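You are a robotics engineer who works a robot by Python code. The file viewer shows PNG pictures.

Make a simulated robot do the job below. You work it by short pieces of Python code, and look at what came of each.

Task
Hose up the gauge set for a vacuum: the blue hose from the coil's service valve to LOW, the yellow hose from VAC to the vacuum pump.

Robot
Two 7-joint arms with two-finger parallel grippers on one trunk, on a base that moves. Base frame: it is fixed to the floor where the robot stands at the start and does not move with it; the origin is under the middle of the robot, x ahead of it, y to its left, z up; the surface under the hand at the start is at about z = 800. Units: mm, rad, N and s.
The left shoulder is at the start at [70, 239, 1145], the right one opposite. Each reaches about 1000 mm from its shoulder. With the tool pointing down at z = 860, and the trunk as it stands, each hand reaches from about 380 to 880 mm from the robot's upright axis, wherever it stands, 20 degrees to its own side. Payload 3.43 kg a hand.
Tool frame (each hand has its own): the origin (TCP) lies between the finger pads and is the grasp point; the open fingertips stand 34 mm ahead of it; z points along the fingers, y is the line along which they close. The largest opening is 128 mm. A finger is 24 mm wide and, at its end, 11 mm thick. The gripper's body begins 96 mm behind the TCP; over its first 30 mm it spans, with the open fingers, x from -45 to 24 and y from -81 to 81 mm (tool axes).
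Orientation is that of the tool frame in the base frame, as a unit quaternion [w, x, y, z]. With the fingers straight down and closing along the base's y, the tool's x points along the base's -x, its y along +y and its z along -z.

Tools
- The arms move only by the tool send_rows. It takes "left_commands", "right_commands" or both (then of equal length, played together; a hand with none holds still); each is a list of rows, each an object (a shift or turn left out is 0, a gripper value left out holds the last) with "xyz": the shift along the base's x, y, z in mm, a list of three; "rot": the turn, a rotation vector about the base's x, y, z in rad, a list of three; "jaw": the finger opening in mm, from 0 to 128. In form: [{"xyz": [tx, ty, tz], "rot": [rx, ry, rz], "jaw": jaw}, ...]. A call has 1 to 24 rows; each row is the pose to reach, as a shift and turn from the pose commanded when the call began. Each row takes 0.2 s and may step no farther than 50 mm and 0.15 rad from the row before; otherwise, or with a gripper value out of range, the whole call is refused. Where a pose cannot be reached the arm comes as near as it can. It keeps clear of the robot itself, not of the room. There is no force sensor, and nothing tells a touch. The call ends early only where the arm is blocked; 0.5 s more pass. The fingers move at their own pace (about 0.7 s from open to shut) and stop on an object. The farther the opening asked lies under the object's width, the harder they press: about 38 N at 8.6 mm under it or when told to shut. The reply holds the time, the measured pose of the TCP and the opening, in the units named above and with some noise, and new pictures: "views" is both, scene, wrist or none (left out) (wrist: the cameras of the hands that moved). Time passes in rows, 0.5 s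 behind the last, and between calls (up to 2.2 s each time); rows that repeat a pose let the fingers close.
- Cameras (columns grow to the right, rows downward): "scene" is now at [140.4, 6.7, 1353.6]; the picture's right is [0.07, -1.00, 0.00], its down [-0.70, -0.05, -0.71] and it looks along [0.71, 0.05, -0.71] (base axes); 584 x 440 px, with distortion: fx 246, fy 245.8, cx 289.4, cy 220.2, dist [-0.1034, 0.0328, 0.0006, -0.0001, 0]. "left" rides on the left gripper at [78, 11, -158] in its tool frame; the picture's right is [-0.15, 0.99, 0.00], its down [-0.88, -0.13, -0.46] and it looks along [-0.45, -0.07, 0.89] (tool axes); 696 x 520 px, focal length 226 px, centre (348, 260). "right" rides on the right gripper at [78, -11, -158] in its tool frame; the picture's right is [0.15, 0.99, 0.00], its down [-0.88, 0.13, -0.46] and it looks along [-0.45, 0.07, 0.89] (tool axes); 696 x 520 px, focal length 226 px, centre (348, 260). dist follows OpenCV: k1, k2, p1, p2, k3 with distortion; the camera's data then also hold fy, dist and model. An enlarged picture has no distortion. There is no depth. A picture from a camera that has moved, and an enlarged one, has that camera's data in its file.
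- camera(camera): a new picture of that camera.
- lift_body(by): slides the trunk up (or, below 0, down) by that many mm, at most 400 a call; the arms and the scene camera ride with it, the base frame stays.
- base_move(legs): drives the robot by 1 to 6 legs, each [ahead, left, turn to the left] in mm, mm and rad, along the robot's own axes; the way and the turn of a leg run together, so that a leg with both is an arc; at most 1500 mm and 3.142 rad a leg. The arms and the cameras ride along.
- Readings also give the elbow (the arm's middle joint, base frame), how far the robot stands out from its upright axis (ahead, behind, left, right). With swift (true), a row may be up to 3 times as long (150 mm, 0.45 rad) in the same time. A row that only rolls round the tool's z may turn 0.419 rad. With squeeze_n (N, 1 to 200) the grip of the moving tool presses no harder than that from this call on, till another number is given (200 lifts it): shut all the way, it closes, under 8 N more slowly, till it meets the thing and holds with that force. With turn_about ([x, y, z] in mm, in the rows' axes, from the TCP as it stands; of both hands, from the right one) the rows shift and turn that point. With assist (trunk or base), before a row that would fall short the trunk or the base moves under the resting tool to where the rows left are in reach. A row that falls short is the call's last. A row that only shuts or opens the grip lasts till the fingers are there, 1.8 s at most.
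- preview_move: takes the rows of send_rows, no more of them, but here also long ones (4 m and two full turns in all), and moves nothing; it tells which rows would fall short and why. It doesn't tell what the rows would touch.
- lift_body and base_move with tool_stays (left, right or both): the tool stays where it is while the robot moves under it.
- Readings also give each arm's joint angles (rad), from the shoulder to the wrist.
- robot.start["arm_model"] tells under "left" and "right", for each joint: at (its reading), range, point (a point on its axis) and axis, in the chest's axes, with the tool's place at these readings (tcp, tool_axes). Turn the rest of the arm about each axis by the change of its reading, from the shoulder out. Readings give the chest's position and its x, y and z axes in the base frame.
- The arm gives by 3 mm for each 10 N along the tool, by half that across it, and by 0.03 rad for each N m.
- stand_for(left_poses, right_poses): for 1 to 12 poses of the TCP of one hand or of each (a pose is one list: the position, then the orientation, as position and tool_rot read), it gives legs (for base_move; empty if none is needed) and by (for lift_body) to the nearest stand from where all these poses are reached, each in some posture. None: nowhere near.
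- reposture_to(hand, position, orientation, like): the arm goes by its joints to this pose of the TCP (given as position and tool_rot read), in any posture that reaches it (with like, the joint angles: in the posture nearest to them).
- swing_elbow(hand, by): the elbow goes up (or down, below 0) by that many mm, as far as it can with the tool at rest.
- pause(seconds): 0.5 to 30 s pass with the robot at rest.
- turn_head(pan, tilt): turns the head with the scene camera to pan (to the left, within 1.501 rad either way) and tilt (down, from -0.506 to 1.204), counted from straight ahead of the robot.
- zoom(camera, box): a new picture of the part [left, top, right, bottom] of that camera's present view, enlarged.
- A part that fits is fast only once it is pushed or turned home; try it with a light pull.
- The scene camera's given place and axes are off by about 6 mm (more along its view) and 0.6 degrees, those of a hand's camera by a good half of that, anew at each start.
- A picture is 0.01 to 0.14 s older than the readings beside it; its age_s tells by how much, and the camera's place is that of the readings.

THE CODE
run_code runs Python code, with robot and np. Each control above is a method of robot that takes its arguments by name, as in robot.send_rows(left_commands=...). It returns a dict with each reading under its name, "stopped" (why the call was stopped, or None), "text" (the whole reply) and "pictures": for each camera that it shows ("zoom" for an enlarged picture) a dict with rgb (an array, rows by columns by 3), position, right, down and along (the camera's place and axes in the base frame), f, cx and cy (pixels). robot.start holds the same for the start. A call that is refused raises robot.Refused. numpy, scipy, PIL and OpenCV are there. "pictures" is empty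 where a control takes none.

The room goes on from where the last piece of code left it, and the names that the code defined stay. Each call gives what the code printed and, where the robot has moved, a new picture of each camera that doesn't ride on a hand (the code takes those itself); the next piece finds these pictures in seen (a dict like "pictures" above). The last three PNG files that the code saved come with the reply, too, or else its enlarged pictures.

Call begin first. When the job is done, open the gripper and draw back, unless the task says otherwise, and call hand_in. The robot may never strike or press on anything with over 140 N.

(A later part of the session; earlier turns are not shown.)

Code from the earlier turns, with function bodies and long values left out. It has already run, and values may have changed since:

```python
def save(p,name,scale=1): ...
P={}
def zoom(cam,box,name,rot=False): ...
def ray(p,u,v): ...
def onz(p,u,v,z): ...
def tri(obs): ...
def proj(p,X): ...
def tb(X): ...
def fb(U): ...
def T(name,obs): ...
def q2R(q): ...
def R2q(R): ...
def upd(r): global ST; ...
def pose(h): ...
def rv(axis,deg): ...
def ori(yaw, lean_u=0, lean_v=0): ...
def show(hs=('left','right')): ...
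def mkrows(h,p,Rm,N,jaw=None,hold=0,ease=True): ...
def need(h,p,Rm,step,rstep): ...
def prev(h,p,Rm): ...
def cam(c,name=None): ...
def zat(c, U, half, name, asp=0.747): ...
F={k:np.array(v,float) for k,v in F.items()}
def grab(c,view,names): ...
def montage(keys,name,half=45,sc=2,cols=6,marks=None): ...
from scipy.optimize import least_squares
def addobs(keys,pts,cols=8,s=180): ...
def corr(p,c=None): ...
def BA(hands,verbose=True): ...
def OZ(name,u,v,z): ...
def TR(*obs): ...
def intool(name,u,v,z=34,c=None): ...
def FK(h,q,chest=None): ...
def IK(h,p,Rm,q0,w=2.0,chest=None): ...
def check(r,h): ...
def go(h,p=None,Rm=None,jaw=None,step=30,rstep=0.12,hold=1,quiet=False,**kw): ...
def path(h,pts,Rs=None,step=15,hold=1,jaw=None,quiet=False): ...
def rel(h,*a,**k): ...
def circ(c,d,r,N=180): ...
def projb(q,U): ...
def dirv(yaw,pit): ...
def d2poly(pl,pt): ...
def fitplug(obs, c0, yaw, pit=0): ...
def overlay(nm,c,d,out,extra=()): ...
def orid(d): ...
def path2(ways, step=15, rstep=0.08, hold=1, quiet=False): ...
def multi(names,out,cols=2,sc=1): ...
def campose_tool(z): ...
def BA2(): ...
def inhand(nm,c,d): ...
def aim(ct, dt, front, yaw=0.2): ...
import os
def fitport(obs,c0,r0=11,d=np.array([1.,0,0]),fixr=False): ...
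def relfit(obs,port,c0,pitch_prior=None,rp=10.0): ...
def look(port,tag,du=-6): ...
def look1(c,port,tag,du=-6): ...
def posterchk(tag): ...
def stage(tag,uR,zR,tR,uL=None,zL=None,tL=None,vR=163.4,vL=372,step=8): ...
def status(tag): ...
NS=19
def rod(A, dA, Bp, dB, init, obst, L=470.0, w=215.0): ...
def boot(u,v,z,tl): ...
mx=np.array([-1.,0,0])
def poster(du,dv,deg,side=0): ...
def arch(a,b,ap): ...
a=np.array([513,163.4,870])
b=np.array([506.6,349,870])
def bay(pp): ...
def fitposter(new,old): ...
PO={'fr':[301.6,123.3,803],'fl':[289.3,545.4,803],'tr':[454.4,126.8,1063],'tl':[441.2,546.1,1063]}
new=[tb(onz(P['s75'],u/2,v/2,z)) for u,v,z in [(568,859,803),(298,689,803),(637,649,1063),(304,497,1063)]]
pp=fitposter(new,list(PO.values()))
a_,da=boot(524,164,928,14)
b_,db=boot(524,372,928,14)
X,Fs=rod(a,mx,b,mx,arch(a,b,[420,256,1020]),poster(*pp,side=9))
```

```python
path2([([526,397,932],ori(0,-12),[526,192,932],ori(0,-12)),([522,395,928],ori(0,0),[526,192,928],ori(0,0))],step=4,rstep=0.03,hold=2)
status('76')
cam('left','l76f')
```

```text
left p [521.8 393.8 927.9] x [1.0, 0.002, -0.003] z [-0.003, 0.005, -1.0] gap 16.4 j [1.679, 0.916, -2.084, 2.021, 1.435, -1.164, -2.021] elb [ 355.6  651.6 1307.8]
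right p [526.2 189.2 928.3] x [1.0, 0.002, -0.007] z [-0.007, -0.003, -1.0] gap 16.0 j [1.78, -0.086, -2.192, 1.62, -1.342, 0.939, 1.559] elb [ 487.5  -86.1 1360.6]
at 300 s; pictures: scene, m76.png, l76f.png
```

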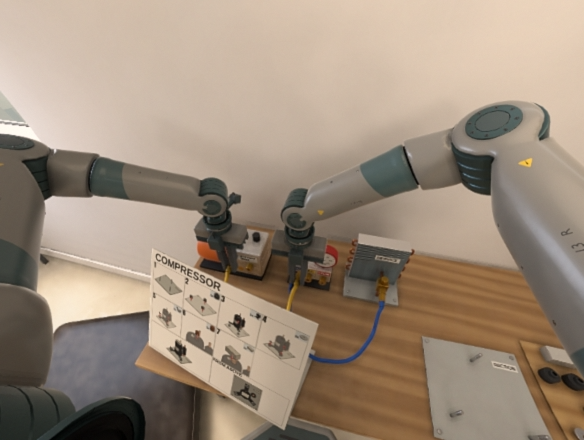

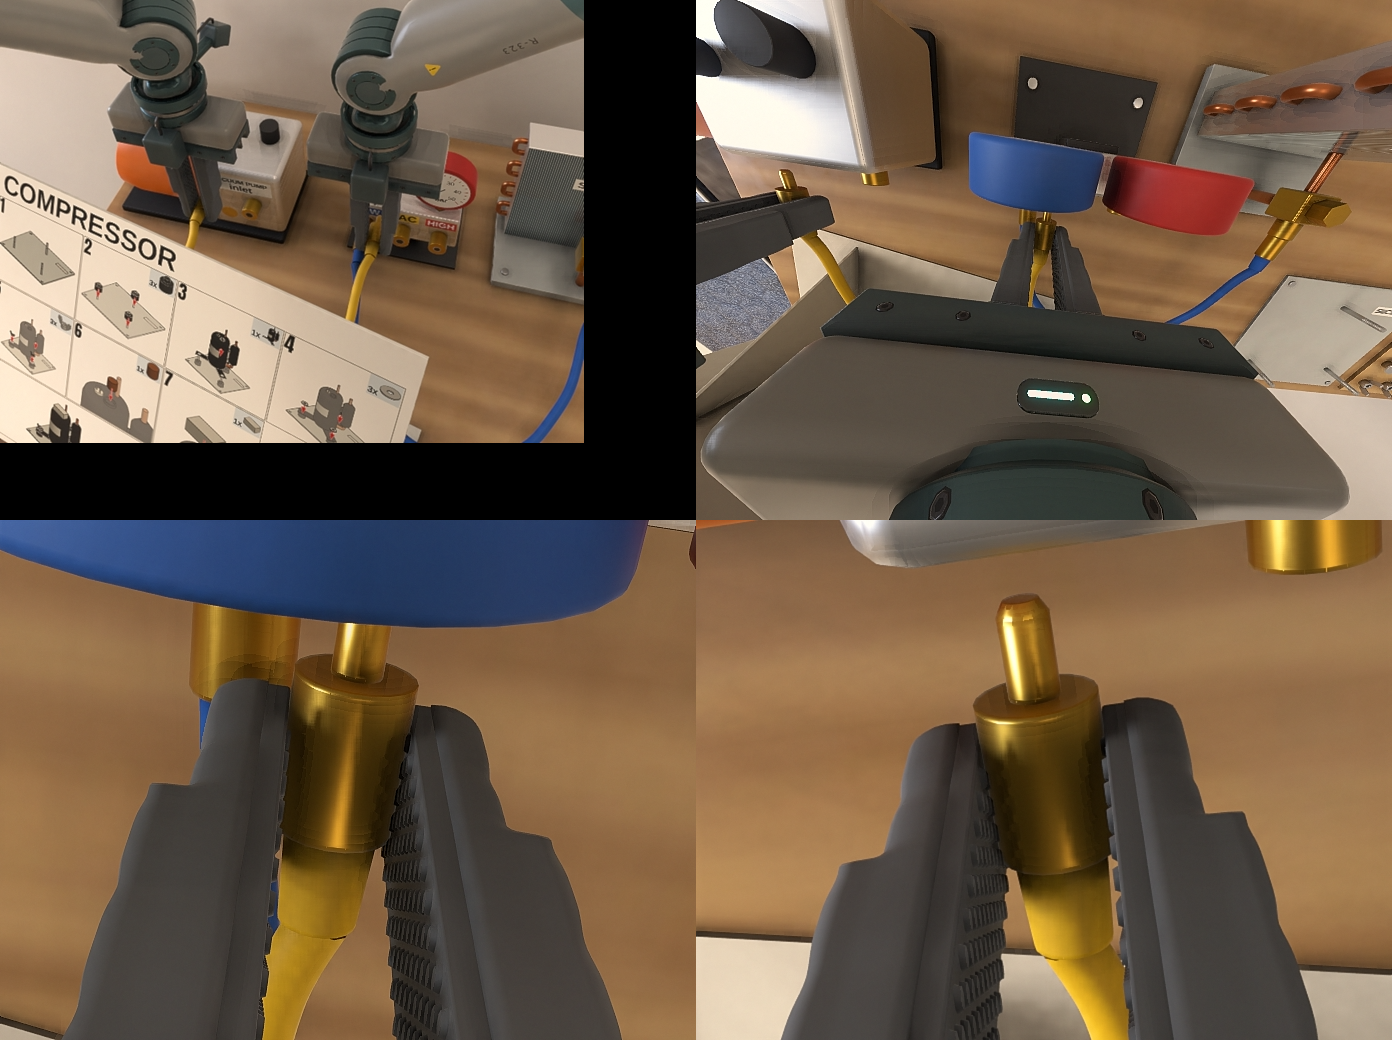

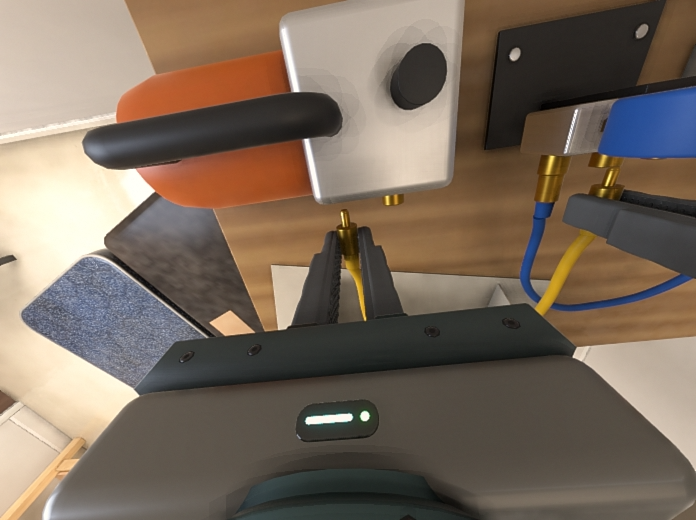

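```python
pt,Rm=campose_tool(P['r72'])
c,d,_,_=fitplug([('r72',dict(front=[(294,151),(419,166),(318,137),(355,181),(320,174),(390,182),(400,150)],rear=[(283,320),(389,324),(335,332)],tip=(374,60)))],pt+Rm@[17,0,25],0,-8); ctR,dtR=inhand('r72',c,d)
pt,Rm=campose_tool(P['l76'])
c,d,_,_=fitplug([('l76',dict(front=[(278,186),(402,165),(380,155),(342,198),(310,199),(380,186),(295,169)],rear=[(310,345),(413,335),(360,354)],tip=(324,79)))],pt+Rm@[17,0,25],0,10); ctL,dtL=inhand('l76',c,d)
pV,RV=aim(ctR,dtR,F['VAC']+[-14-6,0,0]); print(pV,RV[:,2])
pP,RP=aim(ctL,dtL,F['pump']+[-14-6,0,0]); print(pP,RP[:,2])
```

```text
front centre [537.2 163.4 915.4] yaw -0.1 pitch -15.2 rms px 1.6 sd [0.4 0.1 0.6 0.3 0.5]
in tool: front [17.1  0.1 26.4] yaw 0.2 tip-down -2.6
front centre [540.7 394.1 900.7] yaw 0.5 pitch -0.1 rms px 0.5 sd [0.2 0.1 0.7 0.4 0.5]
in tool: front [16.6 -0.1 27.3] yaw -0.2 tip-down -0.1
[517.5 163.5 896.8] [-0. -0. -1.]
[510.1 348.9 897. ] [-0.  0. -1.]
at 300 s; pictures: none, as the robot has not moved
```

```python
path2([([518,375,918],ori(0,0),[520,164,915],RV),([516,372,905],ori(0,0),pV+[0,0,-1],RV)],step=4,rstep=0.03,hold=3)
look('VAC','77')
zat('scene',[500,200,900],49,'s77')
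cam('left','l77f')
```

```text
left p [516.1 371.5 905.3] x [1.0, 0.002, -0.003] z [-0.003, -0.004, -1.0] gap 16.4 j [1.625, 0.874, -2.082, 2.028, 1.381, -1.133, -1.951] elb [ 368.1  640.4 1289.7]
right p [518.5 163.  896.7] x [0.999, 0.002, -0.038] z [-0.038, 0.002, -0.999] gap 16.0 j [1.731, -0.042, -2.229, 1.653, -1.384, 0.899, 1.555] elb [ 493.8 -109.  1340.4]
at 303 s; pictures: scene, m77.png, s77.png, l77f.png
```

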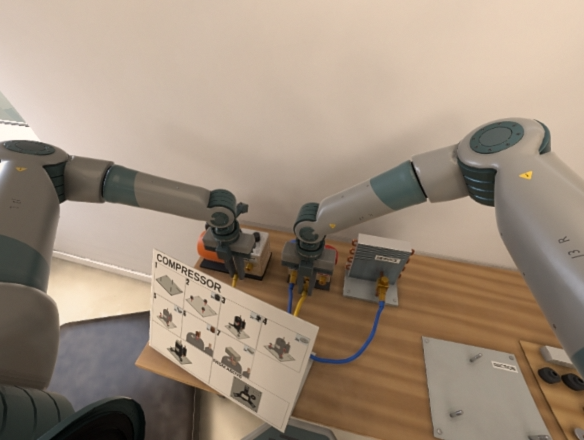

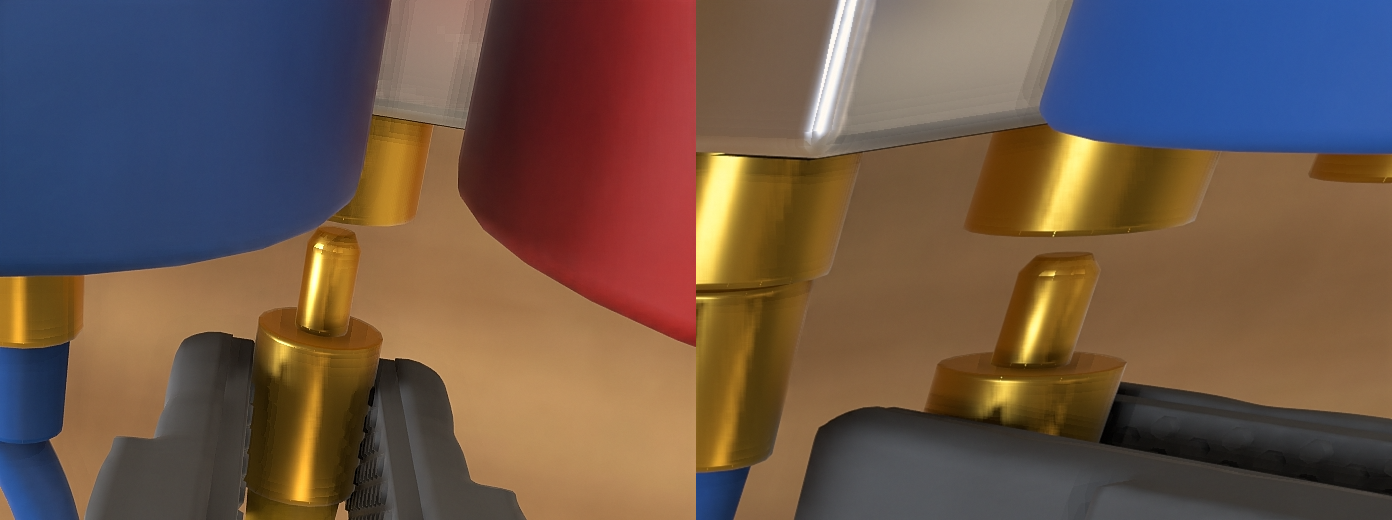

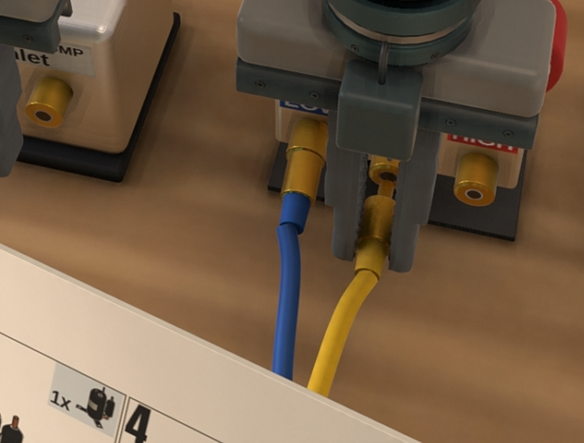

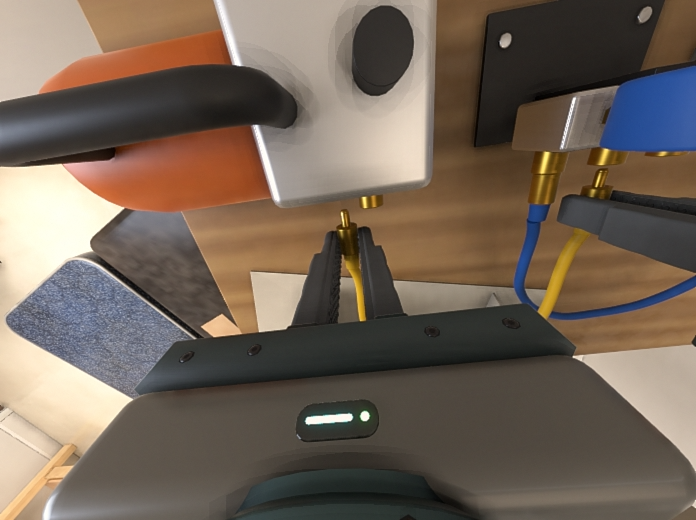

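```python
oo=[('r77',dict(rim=[(345,222),(375,225),(400,223)],side=[(416,213),(431,130)],tip=(334,231),front=[(258,320),(382,336),(280,308),(318,350),(290,343),(355,351),(362,320)],pside=[(247,480),(354,490)])),
    ('l77',dict(rim=[(310,236),(370,236),(450,229)],side=[(269,226),(300,138),(500,216),(520,158)],tip=(371,255),front=[(243,363),(430,362),(280,354),(400,354),(330,376)],pin=[(323,270),(404,268),(299,358),(377,357)]))]
off,c,d=relfit(oo,'VAC',F['VAC']+[-18,0,0])
```

```text
port-tip [ 4.  -0.2 -0.3] port-front [18.   0.1 -0.5] yaw 1.2 pitch -1.0 shifts [-8.7  6.8 -2.9  3.4] rms 1.9 sd [0.1 0.1 0.2 0.2 0.3]
at 303 s; pictures: none, as the robot has not moved
```

```python
rel('right',[2,0,-0.4],N=2,hold=1,quiet=True)
rel('right',[9,0,0],N=6,hold=2)
look('VAC','78')
```

```text
right p [526.7 163.4 895.2] x [0.999, 0.002, -0.047] z [-0.047, -0.001, -0.999] gap 16.0 j [1.723, -0.038, -2.222, 1.618, -1.365, 0.915, 1.517] elb [ 494.9 -107.4 1337.6]
at 306 s; pictures: scene, m78.png
```

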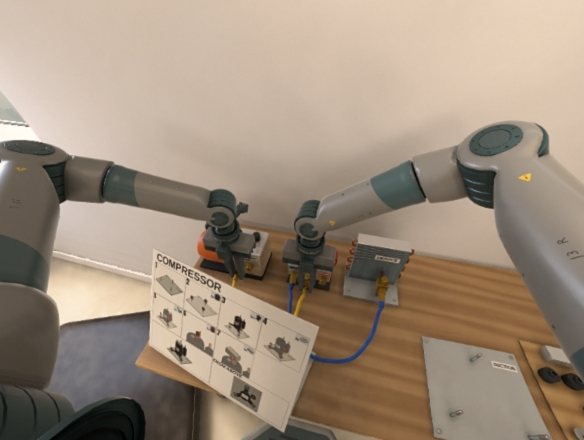

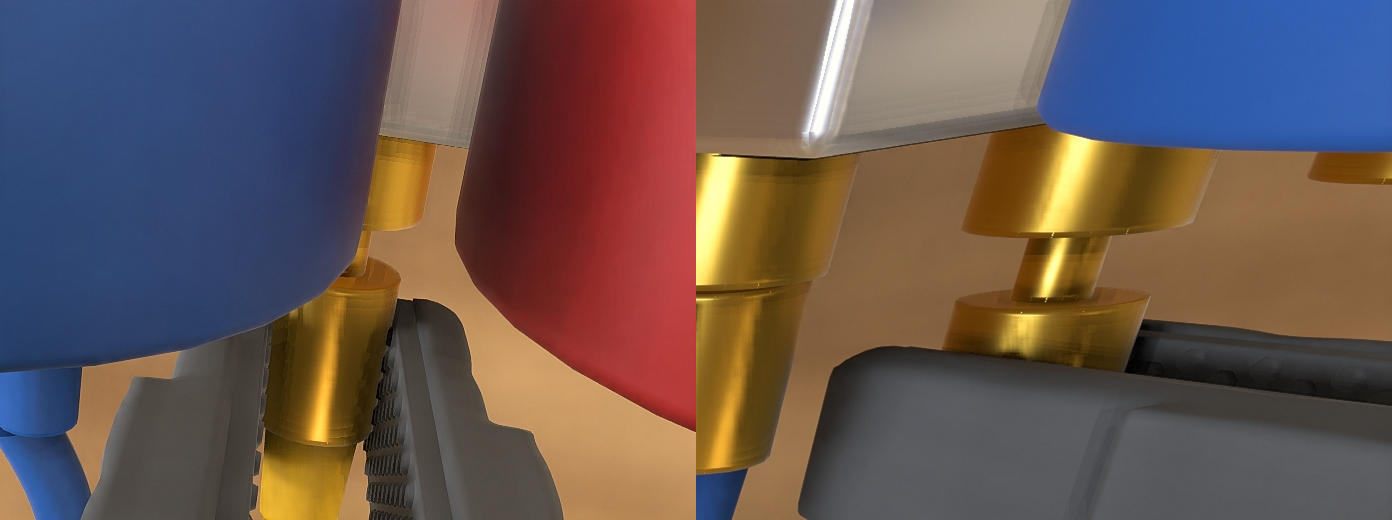

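```python
rel('right',[7,0,0],N=5,hold=2)
rel('right',[5,0,0],N=4,hold=2); look1('left','VAC','l79')
rel('right',[3,0,0],N=3,hold=2); look1('left','VAC','l80')
rel('right',[-10,0,0],N=6,hold=3); look1('left','VAC','l81')
rel('right',[7,0,0],N=4,hold=1)
rel('right',[-3.5,0,0],N=2,hold=1); look1('left','VAC','l82')
multi(['l79','l80','l81','l82'],'m1.png')
```

```text
right p [530.9 163.7 894.6] x [0.999, 0.005, -0.049] z [-0.049, -0.003, -0.999] gap 16.0 j [1.716, -0.038, -2.217, 1.597, -1.353, 0.925, 1.494] elb [ 493.2 -107.  1335. ]
right p [535.2 164.  896.5] x [0.999, 0.005, -0.049] z [-0.049, -0.001, -0.999] gap 16.0 j [1.71, -0.035, -2.215, 1.583, -1.349, 0.929, 1.477] elb [ 494.2 -107.8 1330.8]
right p [535.4 164.  896.6] x [0.999, 0.005, -0.053] z [-0.053, -0.0, -0.999] gap 16.0 j [1.707, -0.035, -2.211, 1.573, -1.339, 0.935, 1.461] elb [ 496.  -110.8 1330.8]
right p [535.  163.9 896.2] x [0.999, 0.004, -0.038] z [-0.038, 0.004, -0.999] gap 16.0 j [1.719, -0.035, -2.22, 1.6, -1.368, 0.918, 1.503] elb [ 495.6 -109.9 1333.7]
right p [535.3 164.  896.4] x [0.999, 0.005, -0.048] z [-0.048, 0.001, -0.999] gap 16.0 j [1.71, -0.035, -2.213, 1.583, -1.351, 0.93, 1.478] elb [ 494.2 -107.6 1331. ]
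right p [535.2 164.  896.4] x [0.999, 0.004, -0.043] z [-0.043, -0.002, -0.999] gap 16.0 j [1.714, -0.035, -2.215, 1.588, -1.356, 0.927, 1.487] elb [ 495.4 -108.4 1331.9]
at 313 s; pictures: scene, m1.png
```

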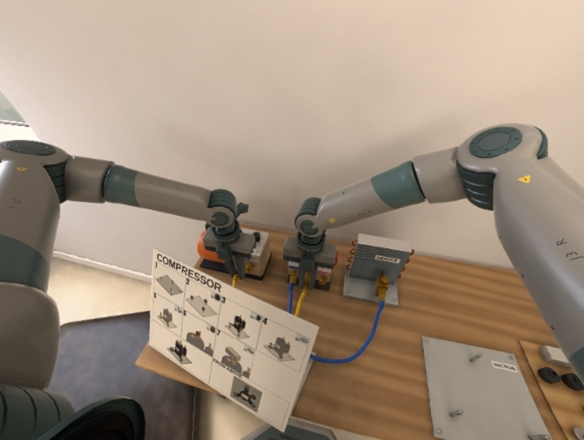

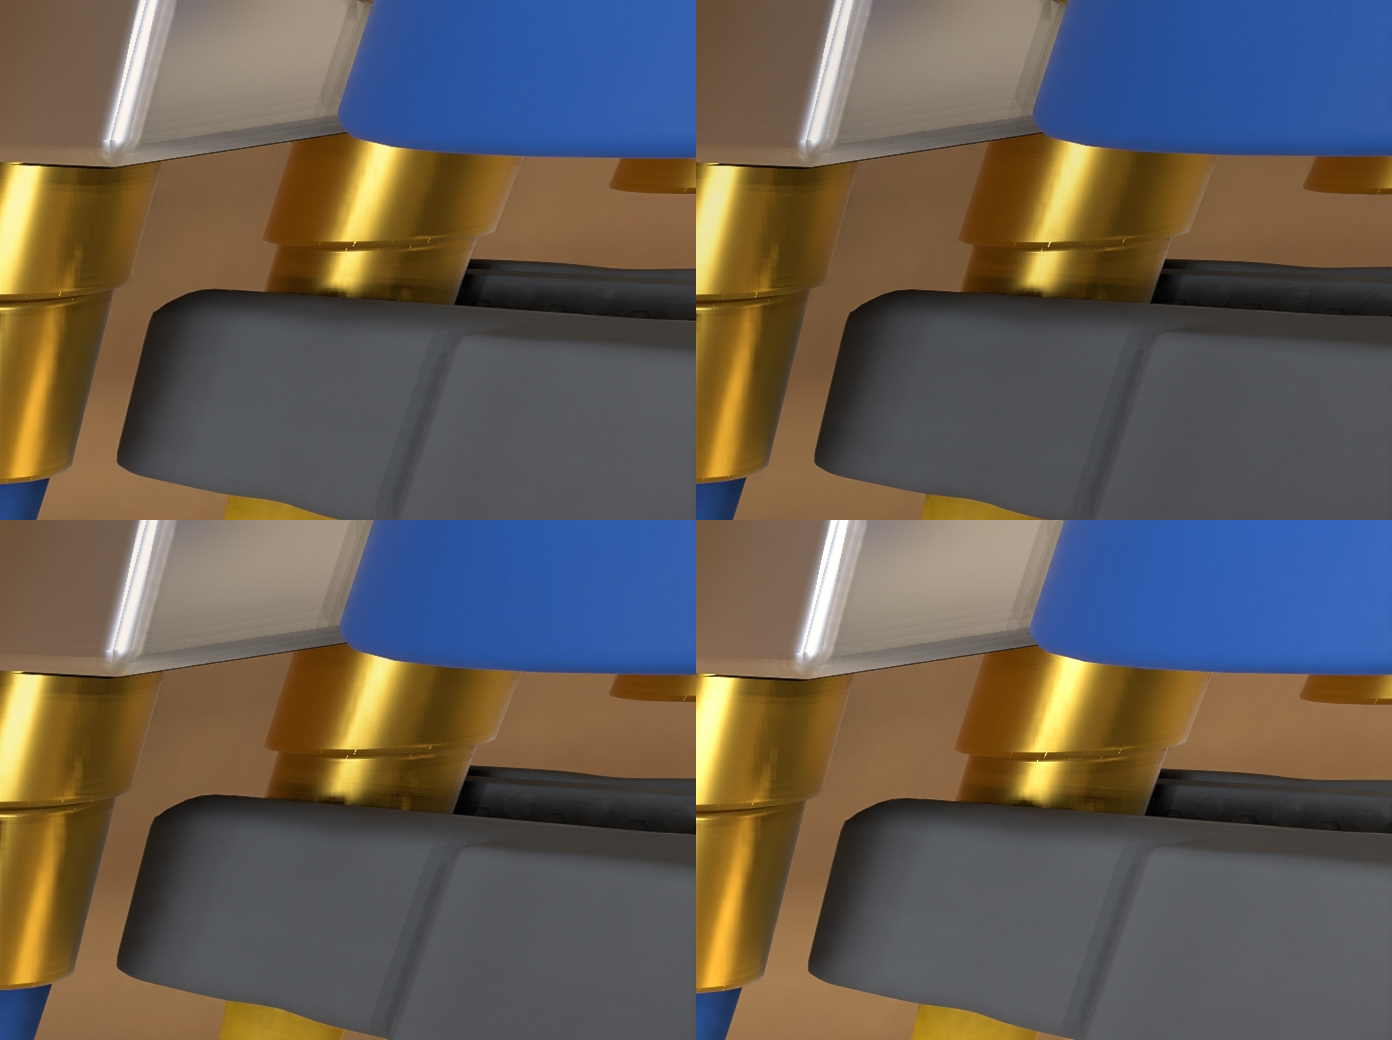

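```python
rel('right',[0,0,0],N=1,hold=0,jaw=28)
rel('right',[-6,0,50],step=8)
go('right',[478,120,950],ori(0,0,10),step=12,jaw=10,hold=2)
go('left',pP+[0,0,-0.5],RP,step=4,hold=3)
look('pump','83')
zat('scene',[520,330,880],49,'s83')
cam('right','r83f')
```

```text
right p [537.2 164.1 896.4] x [0.999, 0.002, -0.045] z [-0.045, -0.001, -0.999] gap 28.2 j [1.712, -0.035, -2.215, 1.587, -1.354, 0.929, 1.484] elb [ 495.4 -108.4 1331.9]
right p [530.  162.9 945.3] x [0.999, 0.004, -0.044] z [-0.044, 0.001, -0.999] gap 28.2 j [1.794, -0.009, -2.162, 1.655, -1.309, 0.974, 1.497] elb [ 488.7 -118.2 1368.9]
right p [478.2 120.  949.4] x [1.0, -0.003, 0.004] z [0.005, 0.173, -0.985] gap 10.4 j [1.852, 0.154, -2.224, 1.997, -1.597, 0.738, 1.777] elb [ 488.5 -189.9 1389. ]
left p [512.2 348.8 896.5] x [1.0, -0.004, -0.003] z [-0.003, -0.004, -1.0] gap 16.4 j [1.599, 0.827, -2.073, 2.037, 1.356, -1.131, -1.892] elb [ 384.   625.1 1284.6]
at 320 s; pictures: scene, m83.png, s83.png, r83f.png
```

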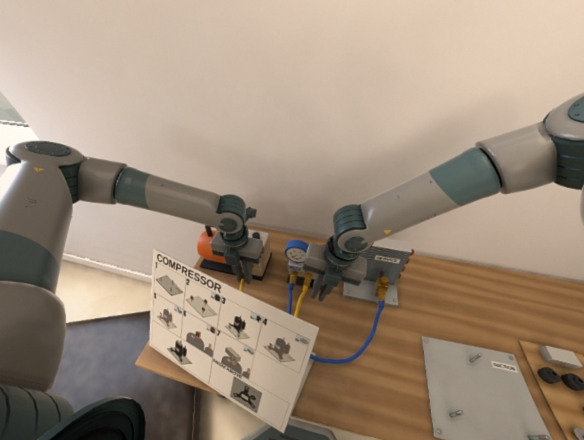

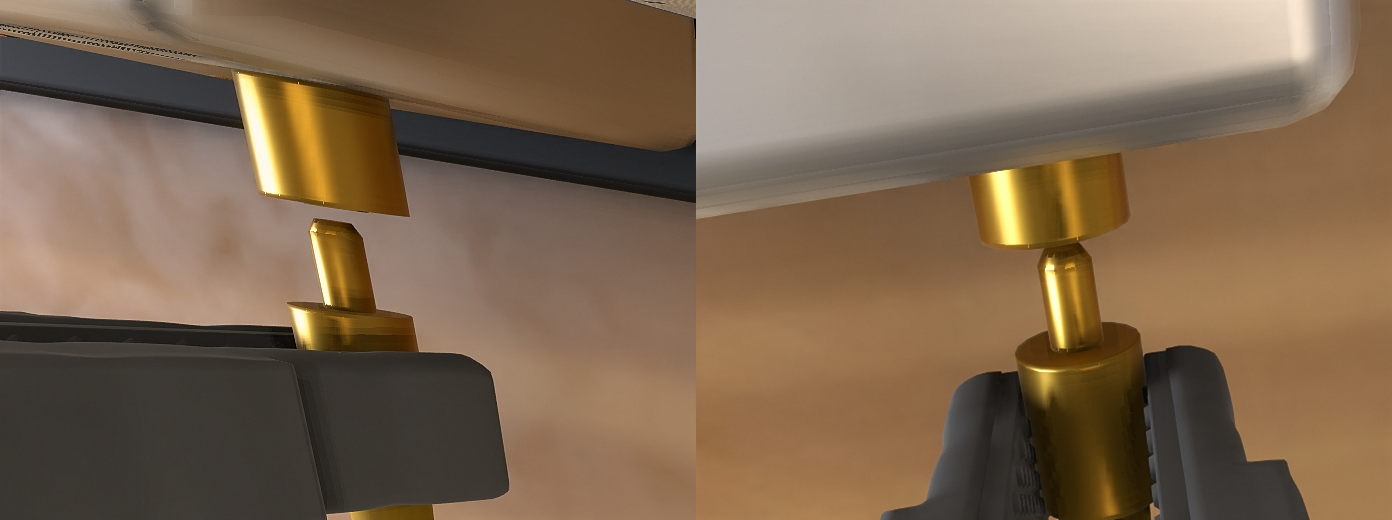

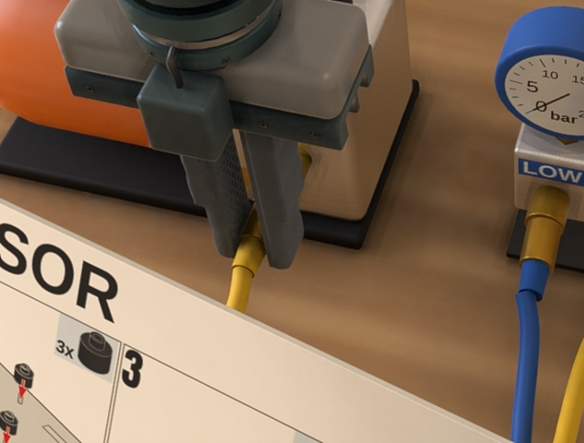

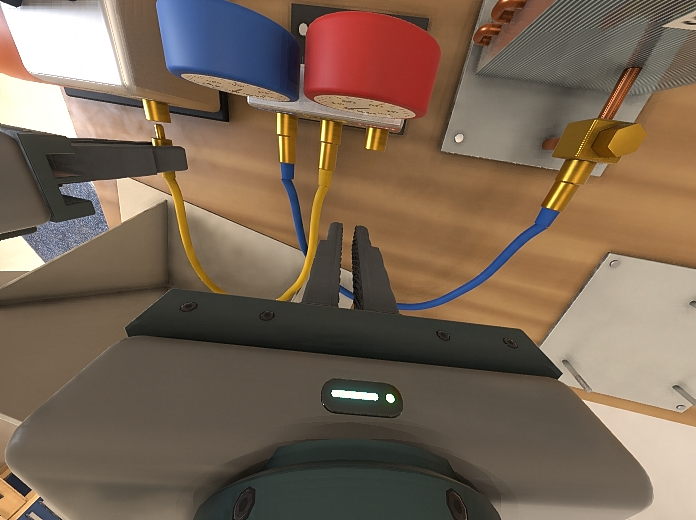

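```python
oo=[('r83',dict(rim=[(290,200),(340,208),(390,214)],side=[(259,190),(233,72),(409,215),(389,100)],tip=(333,221),pside=[(288,304),(413,318)],front=[(310,302),(395,312)],pin=[(310,231),(363,238),(324,303),(376,311)])),
    ('l83',dict(rim=[(310,247),(360,246),(410,233)],side=[(284,236),(274,178),(434,212),(426,155)],tip=(365,247),front=[(320,356),(444,333),(420,323),(385,367),(350,368),(422,355),(337,339)],pside=[(350,500),(454,490)]))]
off,c,d=relfit(oo,'pump',F['pump']+[-17,0,0])
```

```text
port-tip [ 2.6  0.5 -1.6] port-front [16.5  0.2 -1.4] yaw -1.1 pitch 0.8 shifts [4.  2.1 8.8 2.8] rms 2.2 sd [0.1 0.1 0.2 0.2 0.4]
at 320 s; pictures: none, as the robot has not moved
```

```python
rel('left',[0.5,0.5,-1.3],N=2,hold=2)
look('pump','84')
rel('left',[9,0,0],N=6,hold=2)
look('pump','85')
```

```text
left p [512.7 349.9 895.6] x [1.0, -0.004, -0.003] z [-0.003, -0.004, -1.0] gap 16.4 j [1.595, 0.827, -2.073, 2.033, 1.354, -1.129, -1.895] elb [ 384.   625.1 1284.6]
left p [519.7 348.9 896.9] x [1.0, -0.004, -0.002] z [-0.002, -0.002, -1.0] gap 16.4 j [1.593, 0.817, -2.068, 2.007, 1.368, -1.129, -1.915] elb [ 383.6  619.4 1284.3]
at 322 s; pictures: scene, m84.png, m85.png
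```

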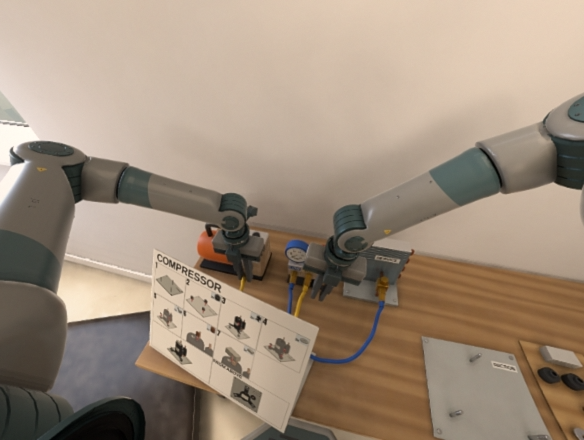

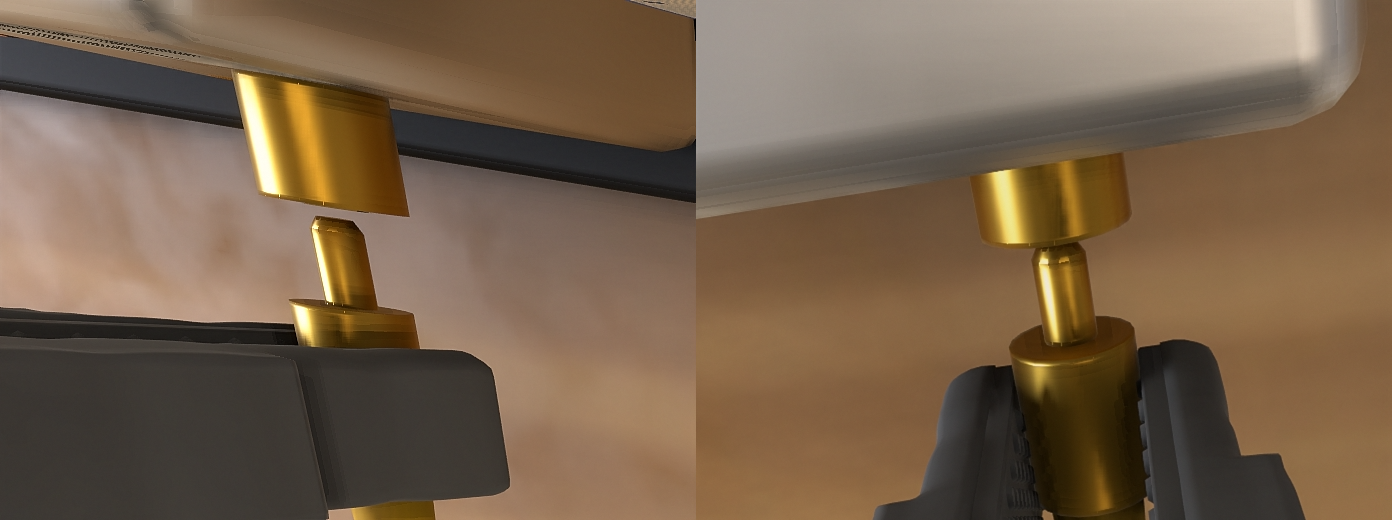

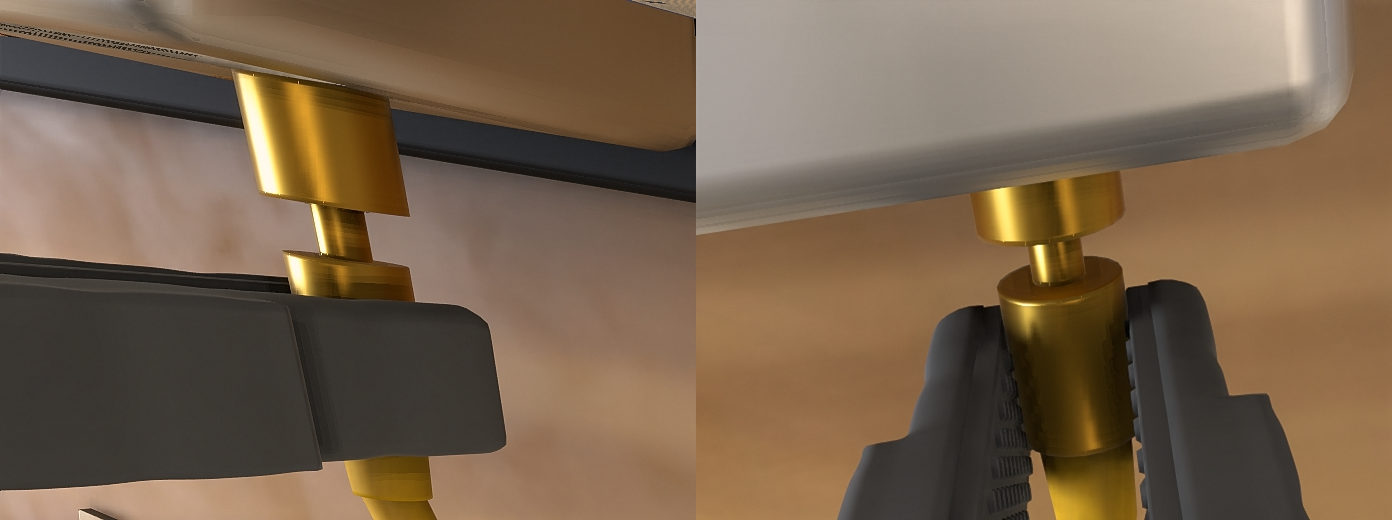

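```python
rel('left',[7,0,0],N=5,hold=2)
rel('left',[4.5,0,0],N=4,hold=2); look1('right','pump','r86')
rel('left',[3,0,0],N=3,hold=2); look1('right','pump','r87')
rel('left',[-10,0,0],N=6,hold=3); look1('right','pump','r88')
rel('left',[7,0,0],N=4,hold=1)
rel('left',[-3.5,0,0],N=2,hold=1); look1('right','pump','r89')
multi(['r86','r87','r88','r89'],'m1.png')
```

```text
left p [524.4 348.5 894.2] x [1.0, -0.006, -0.007] z [-0.007, -0.003, -1.0] gap 16.4 j [1.593, 0.812, -2.065, 1.984, 1.386, -1.129, -1.936] elb [ 386.5  617.7 1281.7]
left p [526.9 350.3 895.4] x [1.0, -0.006, -0.01] z [-0.011, -0.002, -1.0] gap 16.4 j [1.592, 0.806, -2.061, 1.969, 1.396, -1.129, -1.948] elb [ 389.1  618.5 1282. ]
left p [527.  350.2 895.5] x [1.0, -0.006, -0.012] z [-0.012, -0.0, -1.0] gap 16.4 j [1.59, 0.803, -2.061, 1.962, 1.403, -1.133, -1.953] elb [ 387.9  617.7 1283.9]
left p [526.5 350.2 895. ] x [1.0, -0.006, 0.008] z [0.008, 0.001, -1.0] gap 16.4 j [1.592, 0.813, -2.061, 1.993, 1.363, -1.131, -1.922] elb [ 388.   623.6 1281.8]
left p [526.8 350.3 895.3] x [1.0, -0.008, -0.008] z [-0.008, -0.001, -1.0] gap 16.4 j [1.588, 0.806, -2.058, 1.972, 1.388, -1.134, -1.944] elb [ 386.4  618.  1281.1]
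left p [526.8 350.2 895.2] x [1.0, -0.006, -0.004] z [-0.004, 0.003, -1.0] gap 16.4 j [1.588, 0.808, -2.058, 1.979, 1.381, -1.134, -1.936] elb [ 384.8  622.4 1282.7]
at 330 s; pictures: scene, m1.png
```

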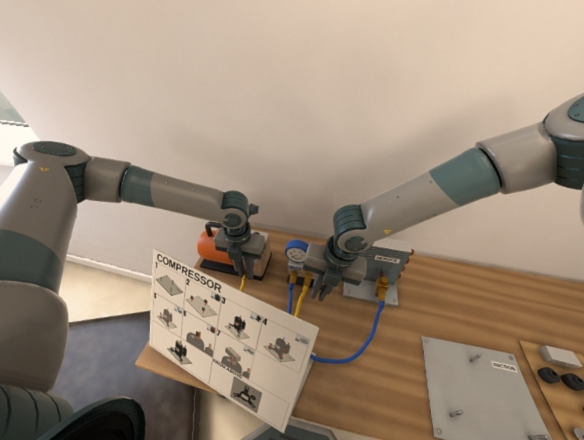

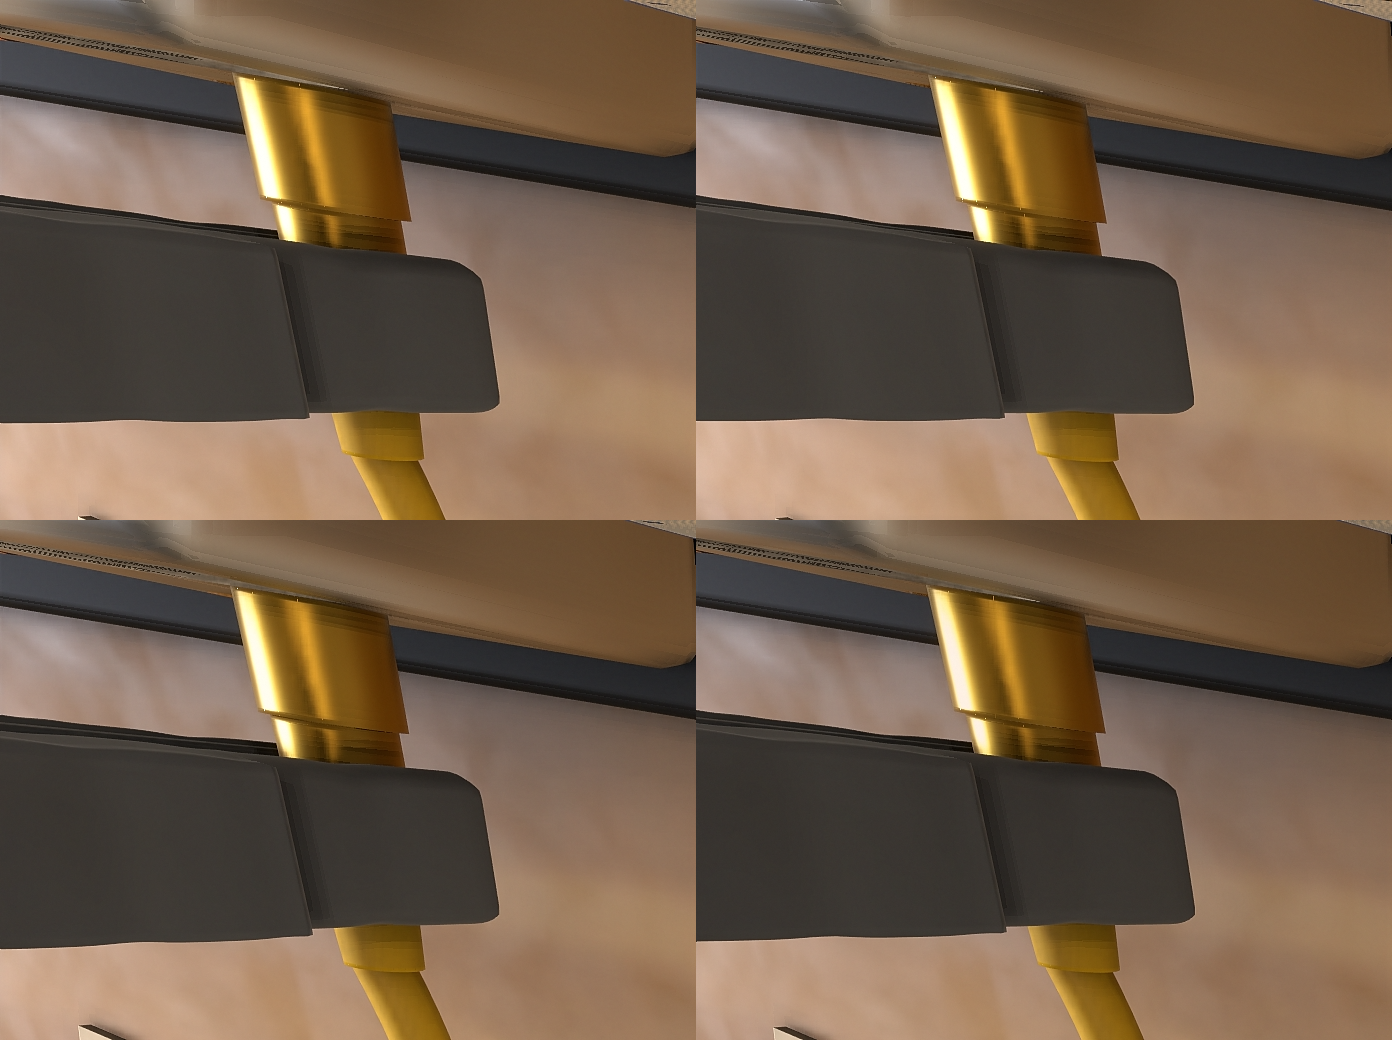

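```python
rel('left',[0,0,0],N=1,hold=0,jaw=36)
rel('left',[-5,0,50],step=8)
look1('right','pump','r90',du=-15)
go('right',[520,-20,1080],ori(0,0,0),step=20,jaw=100,quiet=True)
go('left',[525,330,1080],ori(0,0),step=20,jaw=128,quiet=True)
go('left',[520,280,1100],ori(0,-5),step=20,hold=2)
cam('left','l90'); cam('right','r90f')
zat('left',[400,240,850],110,'l90z')
multi(['l90','r90f','l90z','r90'],'m1.png'); os.remove('l90.png'); os.remove('r90f.png'); os.remove('l90z.png')
```

```text
left p [527.3 349.3 895.9] x [1.0, -0.006, 0.006] z [0.006, 0.001, -1.0] gap 36.4 j [1.59, 0.812, -2.058, 1.986, 1.37, -1.134, -1.927] elb [ 385.6  618.5 1286.6]
left p [523.3 350.1 946.2] x [1.0, -0.006, 0.006] z [0.006, 0.001, -1.0] gap 36.4 j [1.648, 0.84, -2.021, 2.042, 1.422, -1.197, -1.925] elb [ 381.7  628.6 1309.8]
left p [ 518.7  281.2 1098.5] x [0.996, -0.001, -0.088] z [-0.088, 0.006, -0.996] gap 127.9 j [1.866, 0.714, -1.868, 2.023, 1.808, -1.417, -1.895] elb [ 401.1  583.6 1392.5]
at 339 s; pictures: scene, m1.png
```

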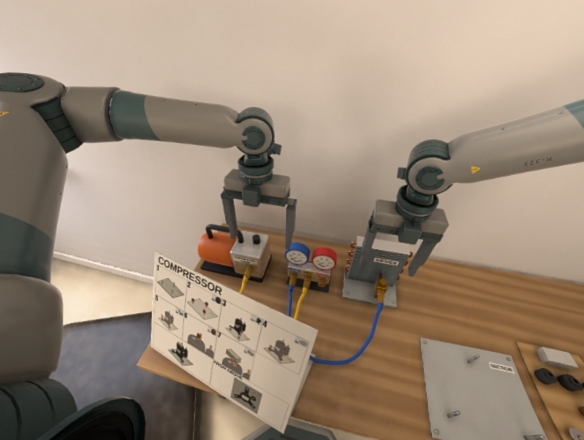

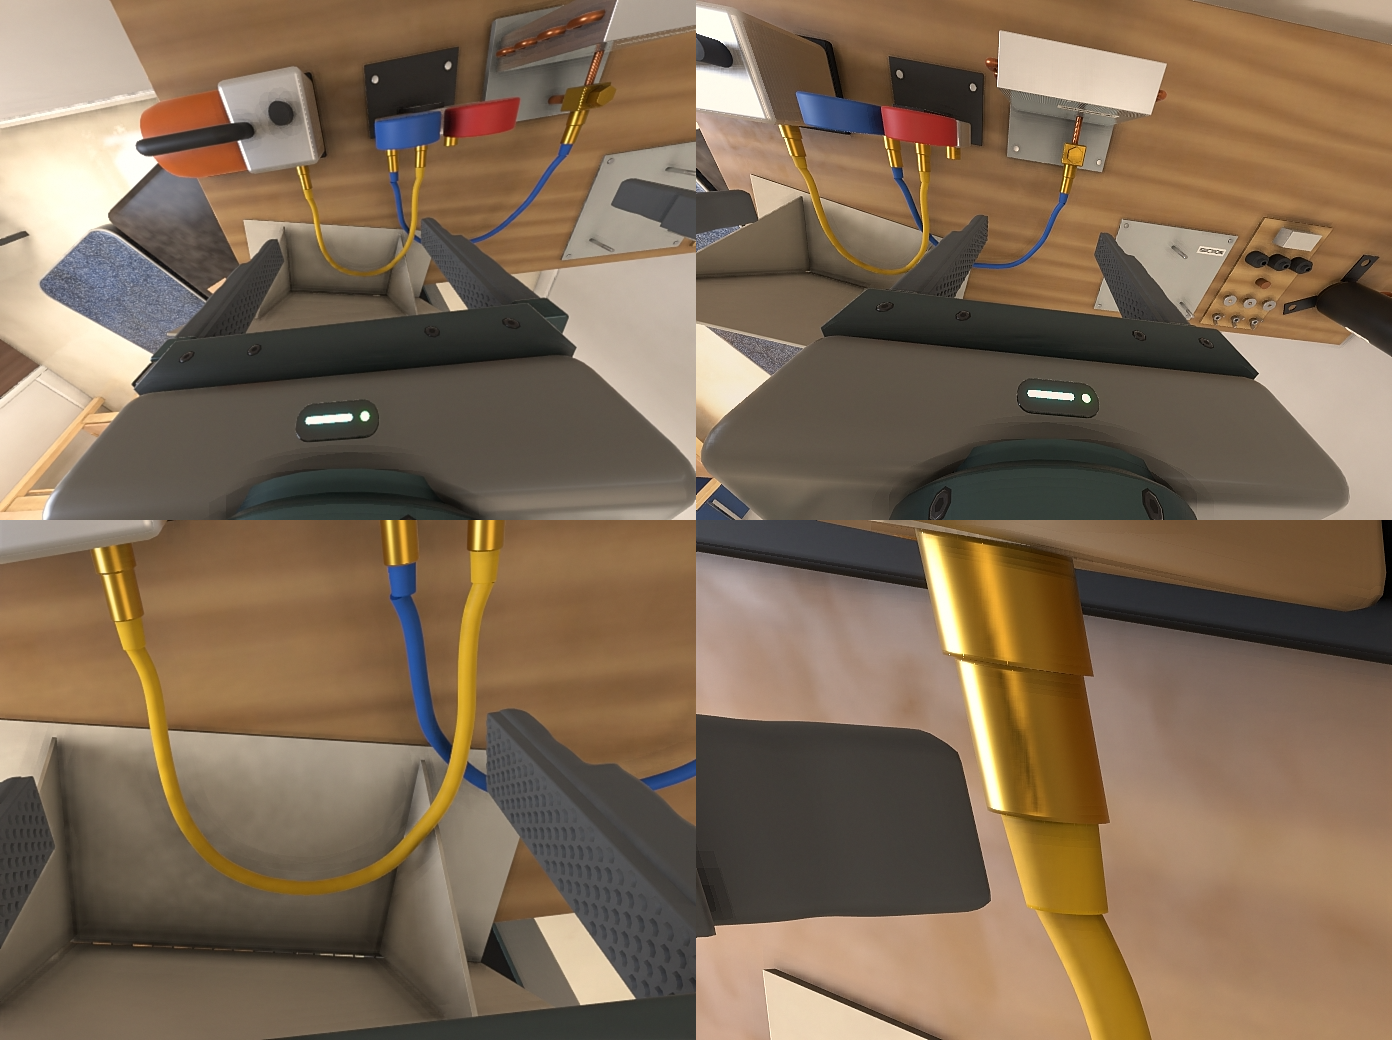

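```python
for nm,pts in (('r18',[(612,262),(650,205),(590,268),(600,310)]),('r23',[(600,283),(640,232),(578,370),(600,340),(690,320),(520,310),(580,290)]),('l67',[(290,290),(300,300),(200,240),(50,400)])):
    print(nm,[OZ(nm,u,v,0)[:2] for u,v in pts])
go('right',[500,-100,1200],ori(0,-45),step=25,jaw=128)
cam('right','r91')
```

```text
r18 [array([-1149.6,     4.8]), array([-1130.5,  -381.9]), array([-1028.3,    65.2]), array([-1321.8,   399.9])]
r23 [array([-1170.6,   -52.1]), array([-1173.1,  -394.2]), array([-1530.,   722.]), array([-1491. ,   397.9]), array([-1987.6,   135.9]), array([-776.6,  221.2]), array([-1078. ,    14.7])]
l67 [array([-1459.4,   966.2]), array([-1716.9,   929.5]), array([-519.3, 1398.7]), array([-5668.6,  9470. ])]
right p [ 498.3  -97.1 1197.4] x [0.711, 0.002, -0.703] z [-0.703, 0.002, -0.711] gap 128.0 j [2.021, 0.497, -2.133, 1.555, -0.565, 1.784, 0.85] elb [ 428.2 -330.2 1457.4]
at 342 s; pictures: scene, r91.png
```

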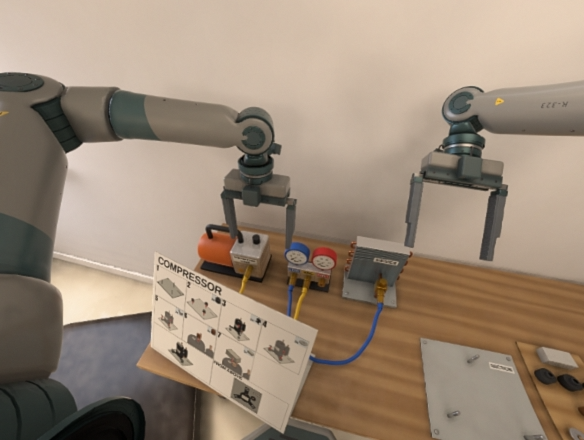

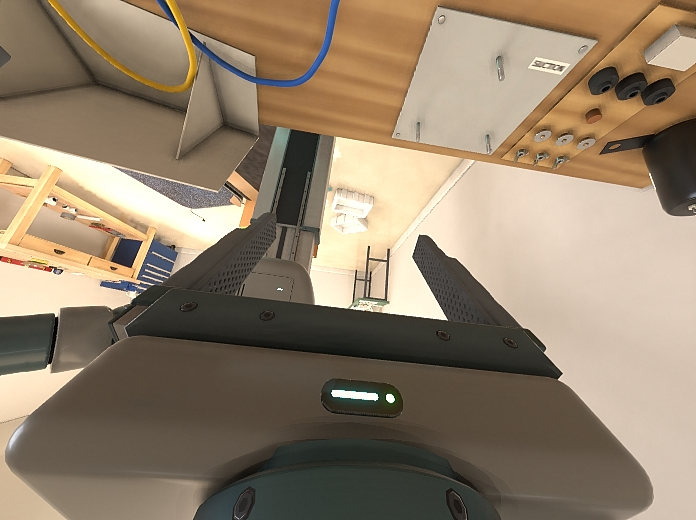

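```python
go('left',[520,280,1210],ori(0,0),step=25,quiet=True)
go('right',[520,-100,1150],ori(0,0),step=25,quiet=True)
r=upd(robot.base_move(legs=[[-230,0,0]])); print(r['stopped'],r['robot x, y, heading'])
prev('left',[520,270,1150],ori(0,0))
go('left',[520,280,1210],ori(0,0),step=25,quiet=True)
go('left',[520,270,1130],ori(0,0),step=25)
go('right',[250,-60,1150],ori(90),step=25,quiet=True)
go('right',[190,0,1120],ori(168.5),step=25)
r=upd(robot.turn_head(pan=0.25,tilt=0.85))
prev('right',[160,250,950],ori(168.5))
P['s92']=cam('scene'); save(P['s92'],'s92.png',2)
cam('right','r92')
```

```text
stopped in leg 1: the robot was blocked (the scanner: something stands in the base's way); the commanded pose is now the measured one [-191.0, 33.4, 0.305]
every row is in reach
left p [ 521.5  267.7 1129.1] x [1.0, -0.002, -0.001] z [-0.001, 0.008, -1.0] gap 127.9 j [1.827, 0.496, -1.831, 1.417, 1.808, -1.48, -2.26] elb [ 279.1  504.3 1393.1]
right p [ 190.3   -0.3 1119.8] x [-0.98, 0.2, -0.006] z [0.005, -0.005, -1.0] gap 128.0 j [1.995, 0.466, -1.813, 2.457, -1.363, 1.262, -1.03] elb [ 260.5 -313.  1458.7]
every row is in reach
at 364 s; pictures: scene, s92.png, r92.png
```

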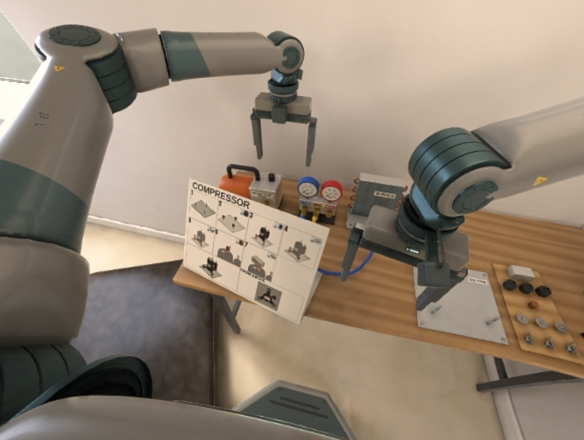

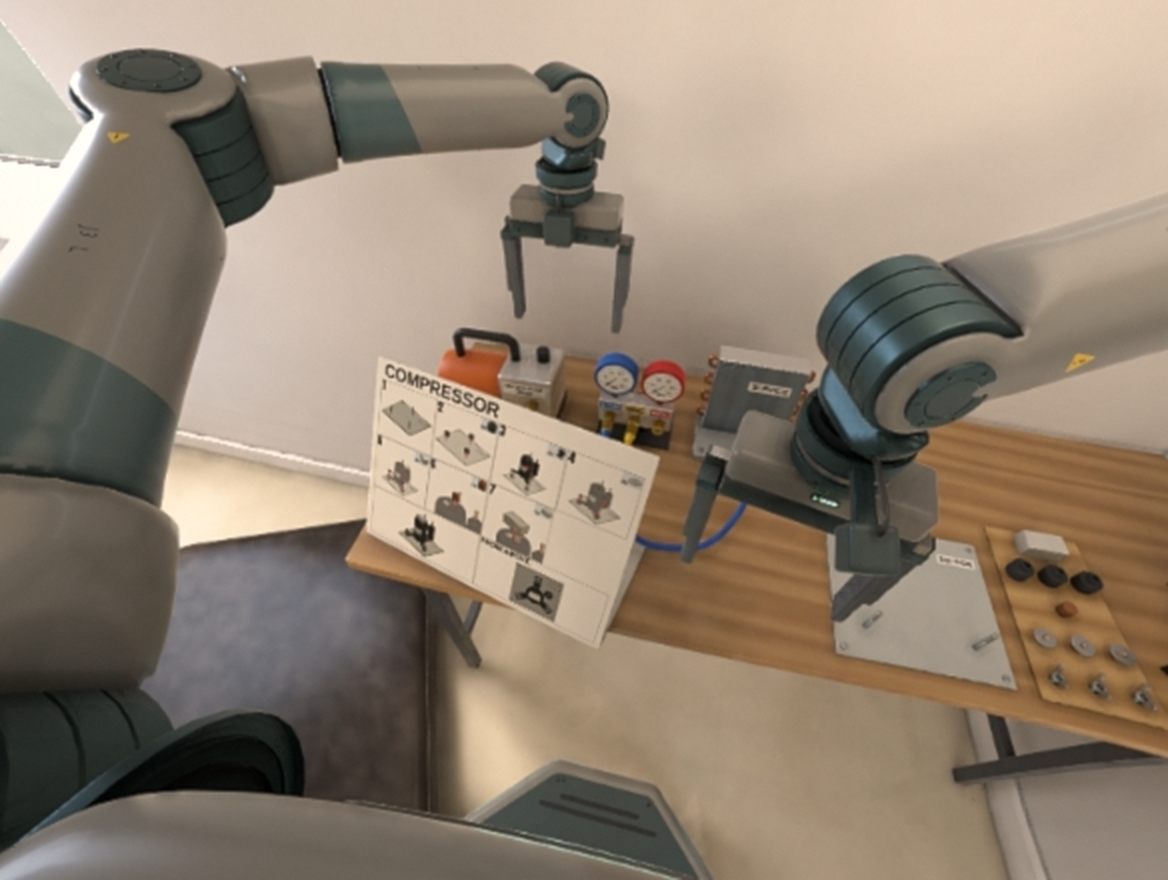

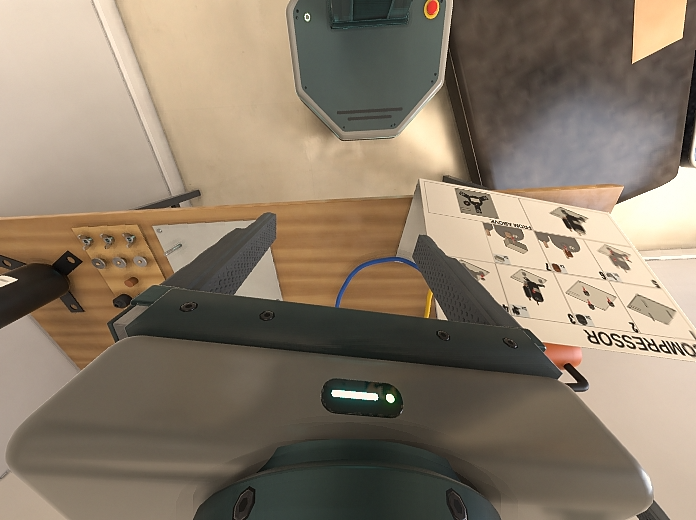

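```python
go('right',[165,60,1000],ori(168.5),step=25,quiet=True)
go('right',[168,250,900],ori(168.5),step=20,hold=2)
cam('right','r93'); cam('left','l93')
multi(['r93','l93'],'m1.png'); os.remove('r93.png'); os.remove('l93.png')
```

```text
right p [168.2 250.6 899.4] x [-0.981, 0.194, 0.0] z [-0.0, -0.002, -1.0] gap 128.0 j [1.52, -0.22, -2.002, 1.883, -1.759, 1.194, -0.798] elb [ 307.   -25.  1265.4]
at 369 s; pictures: scene, m1.png
```

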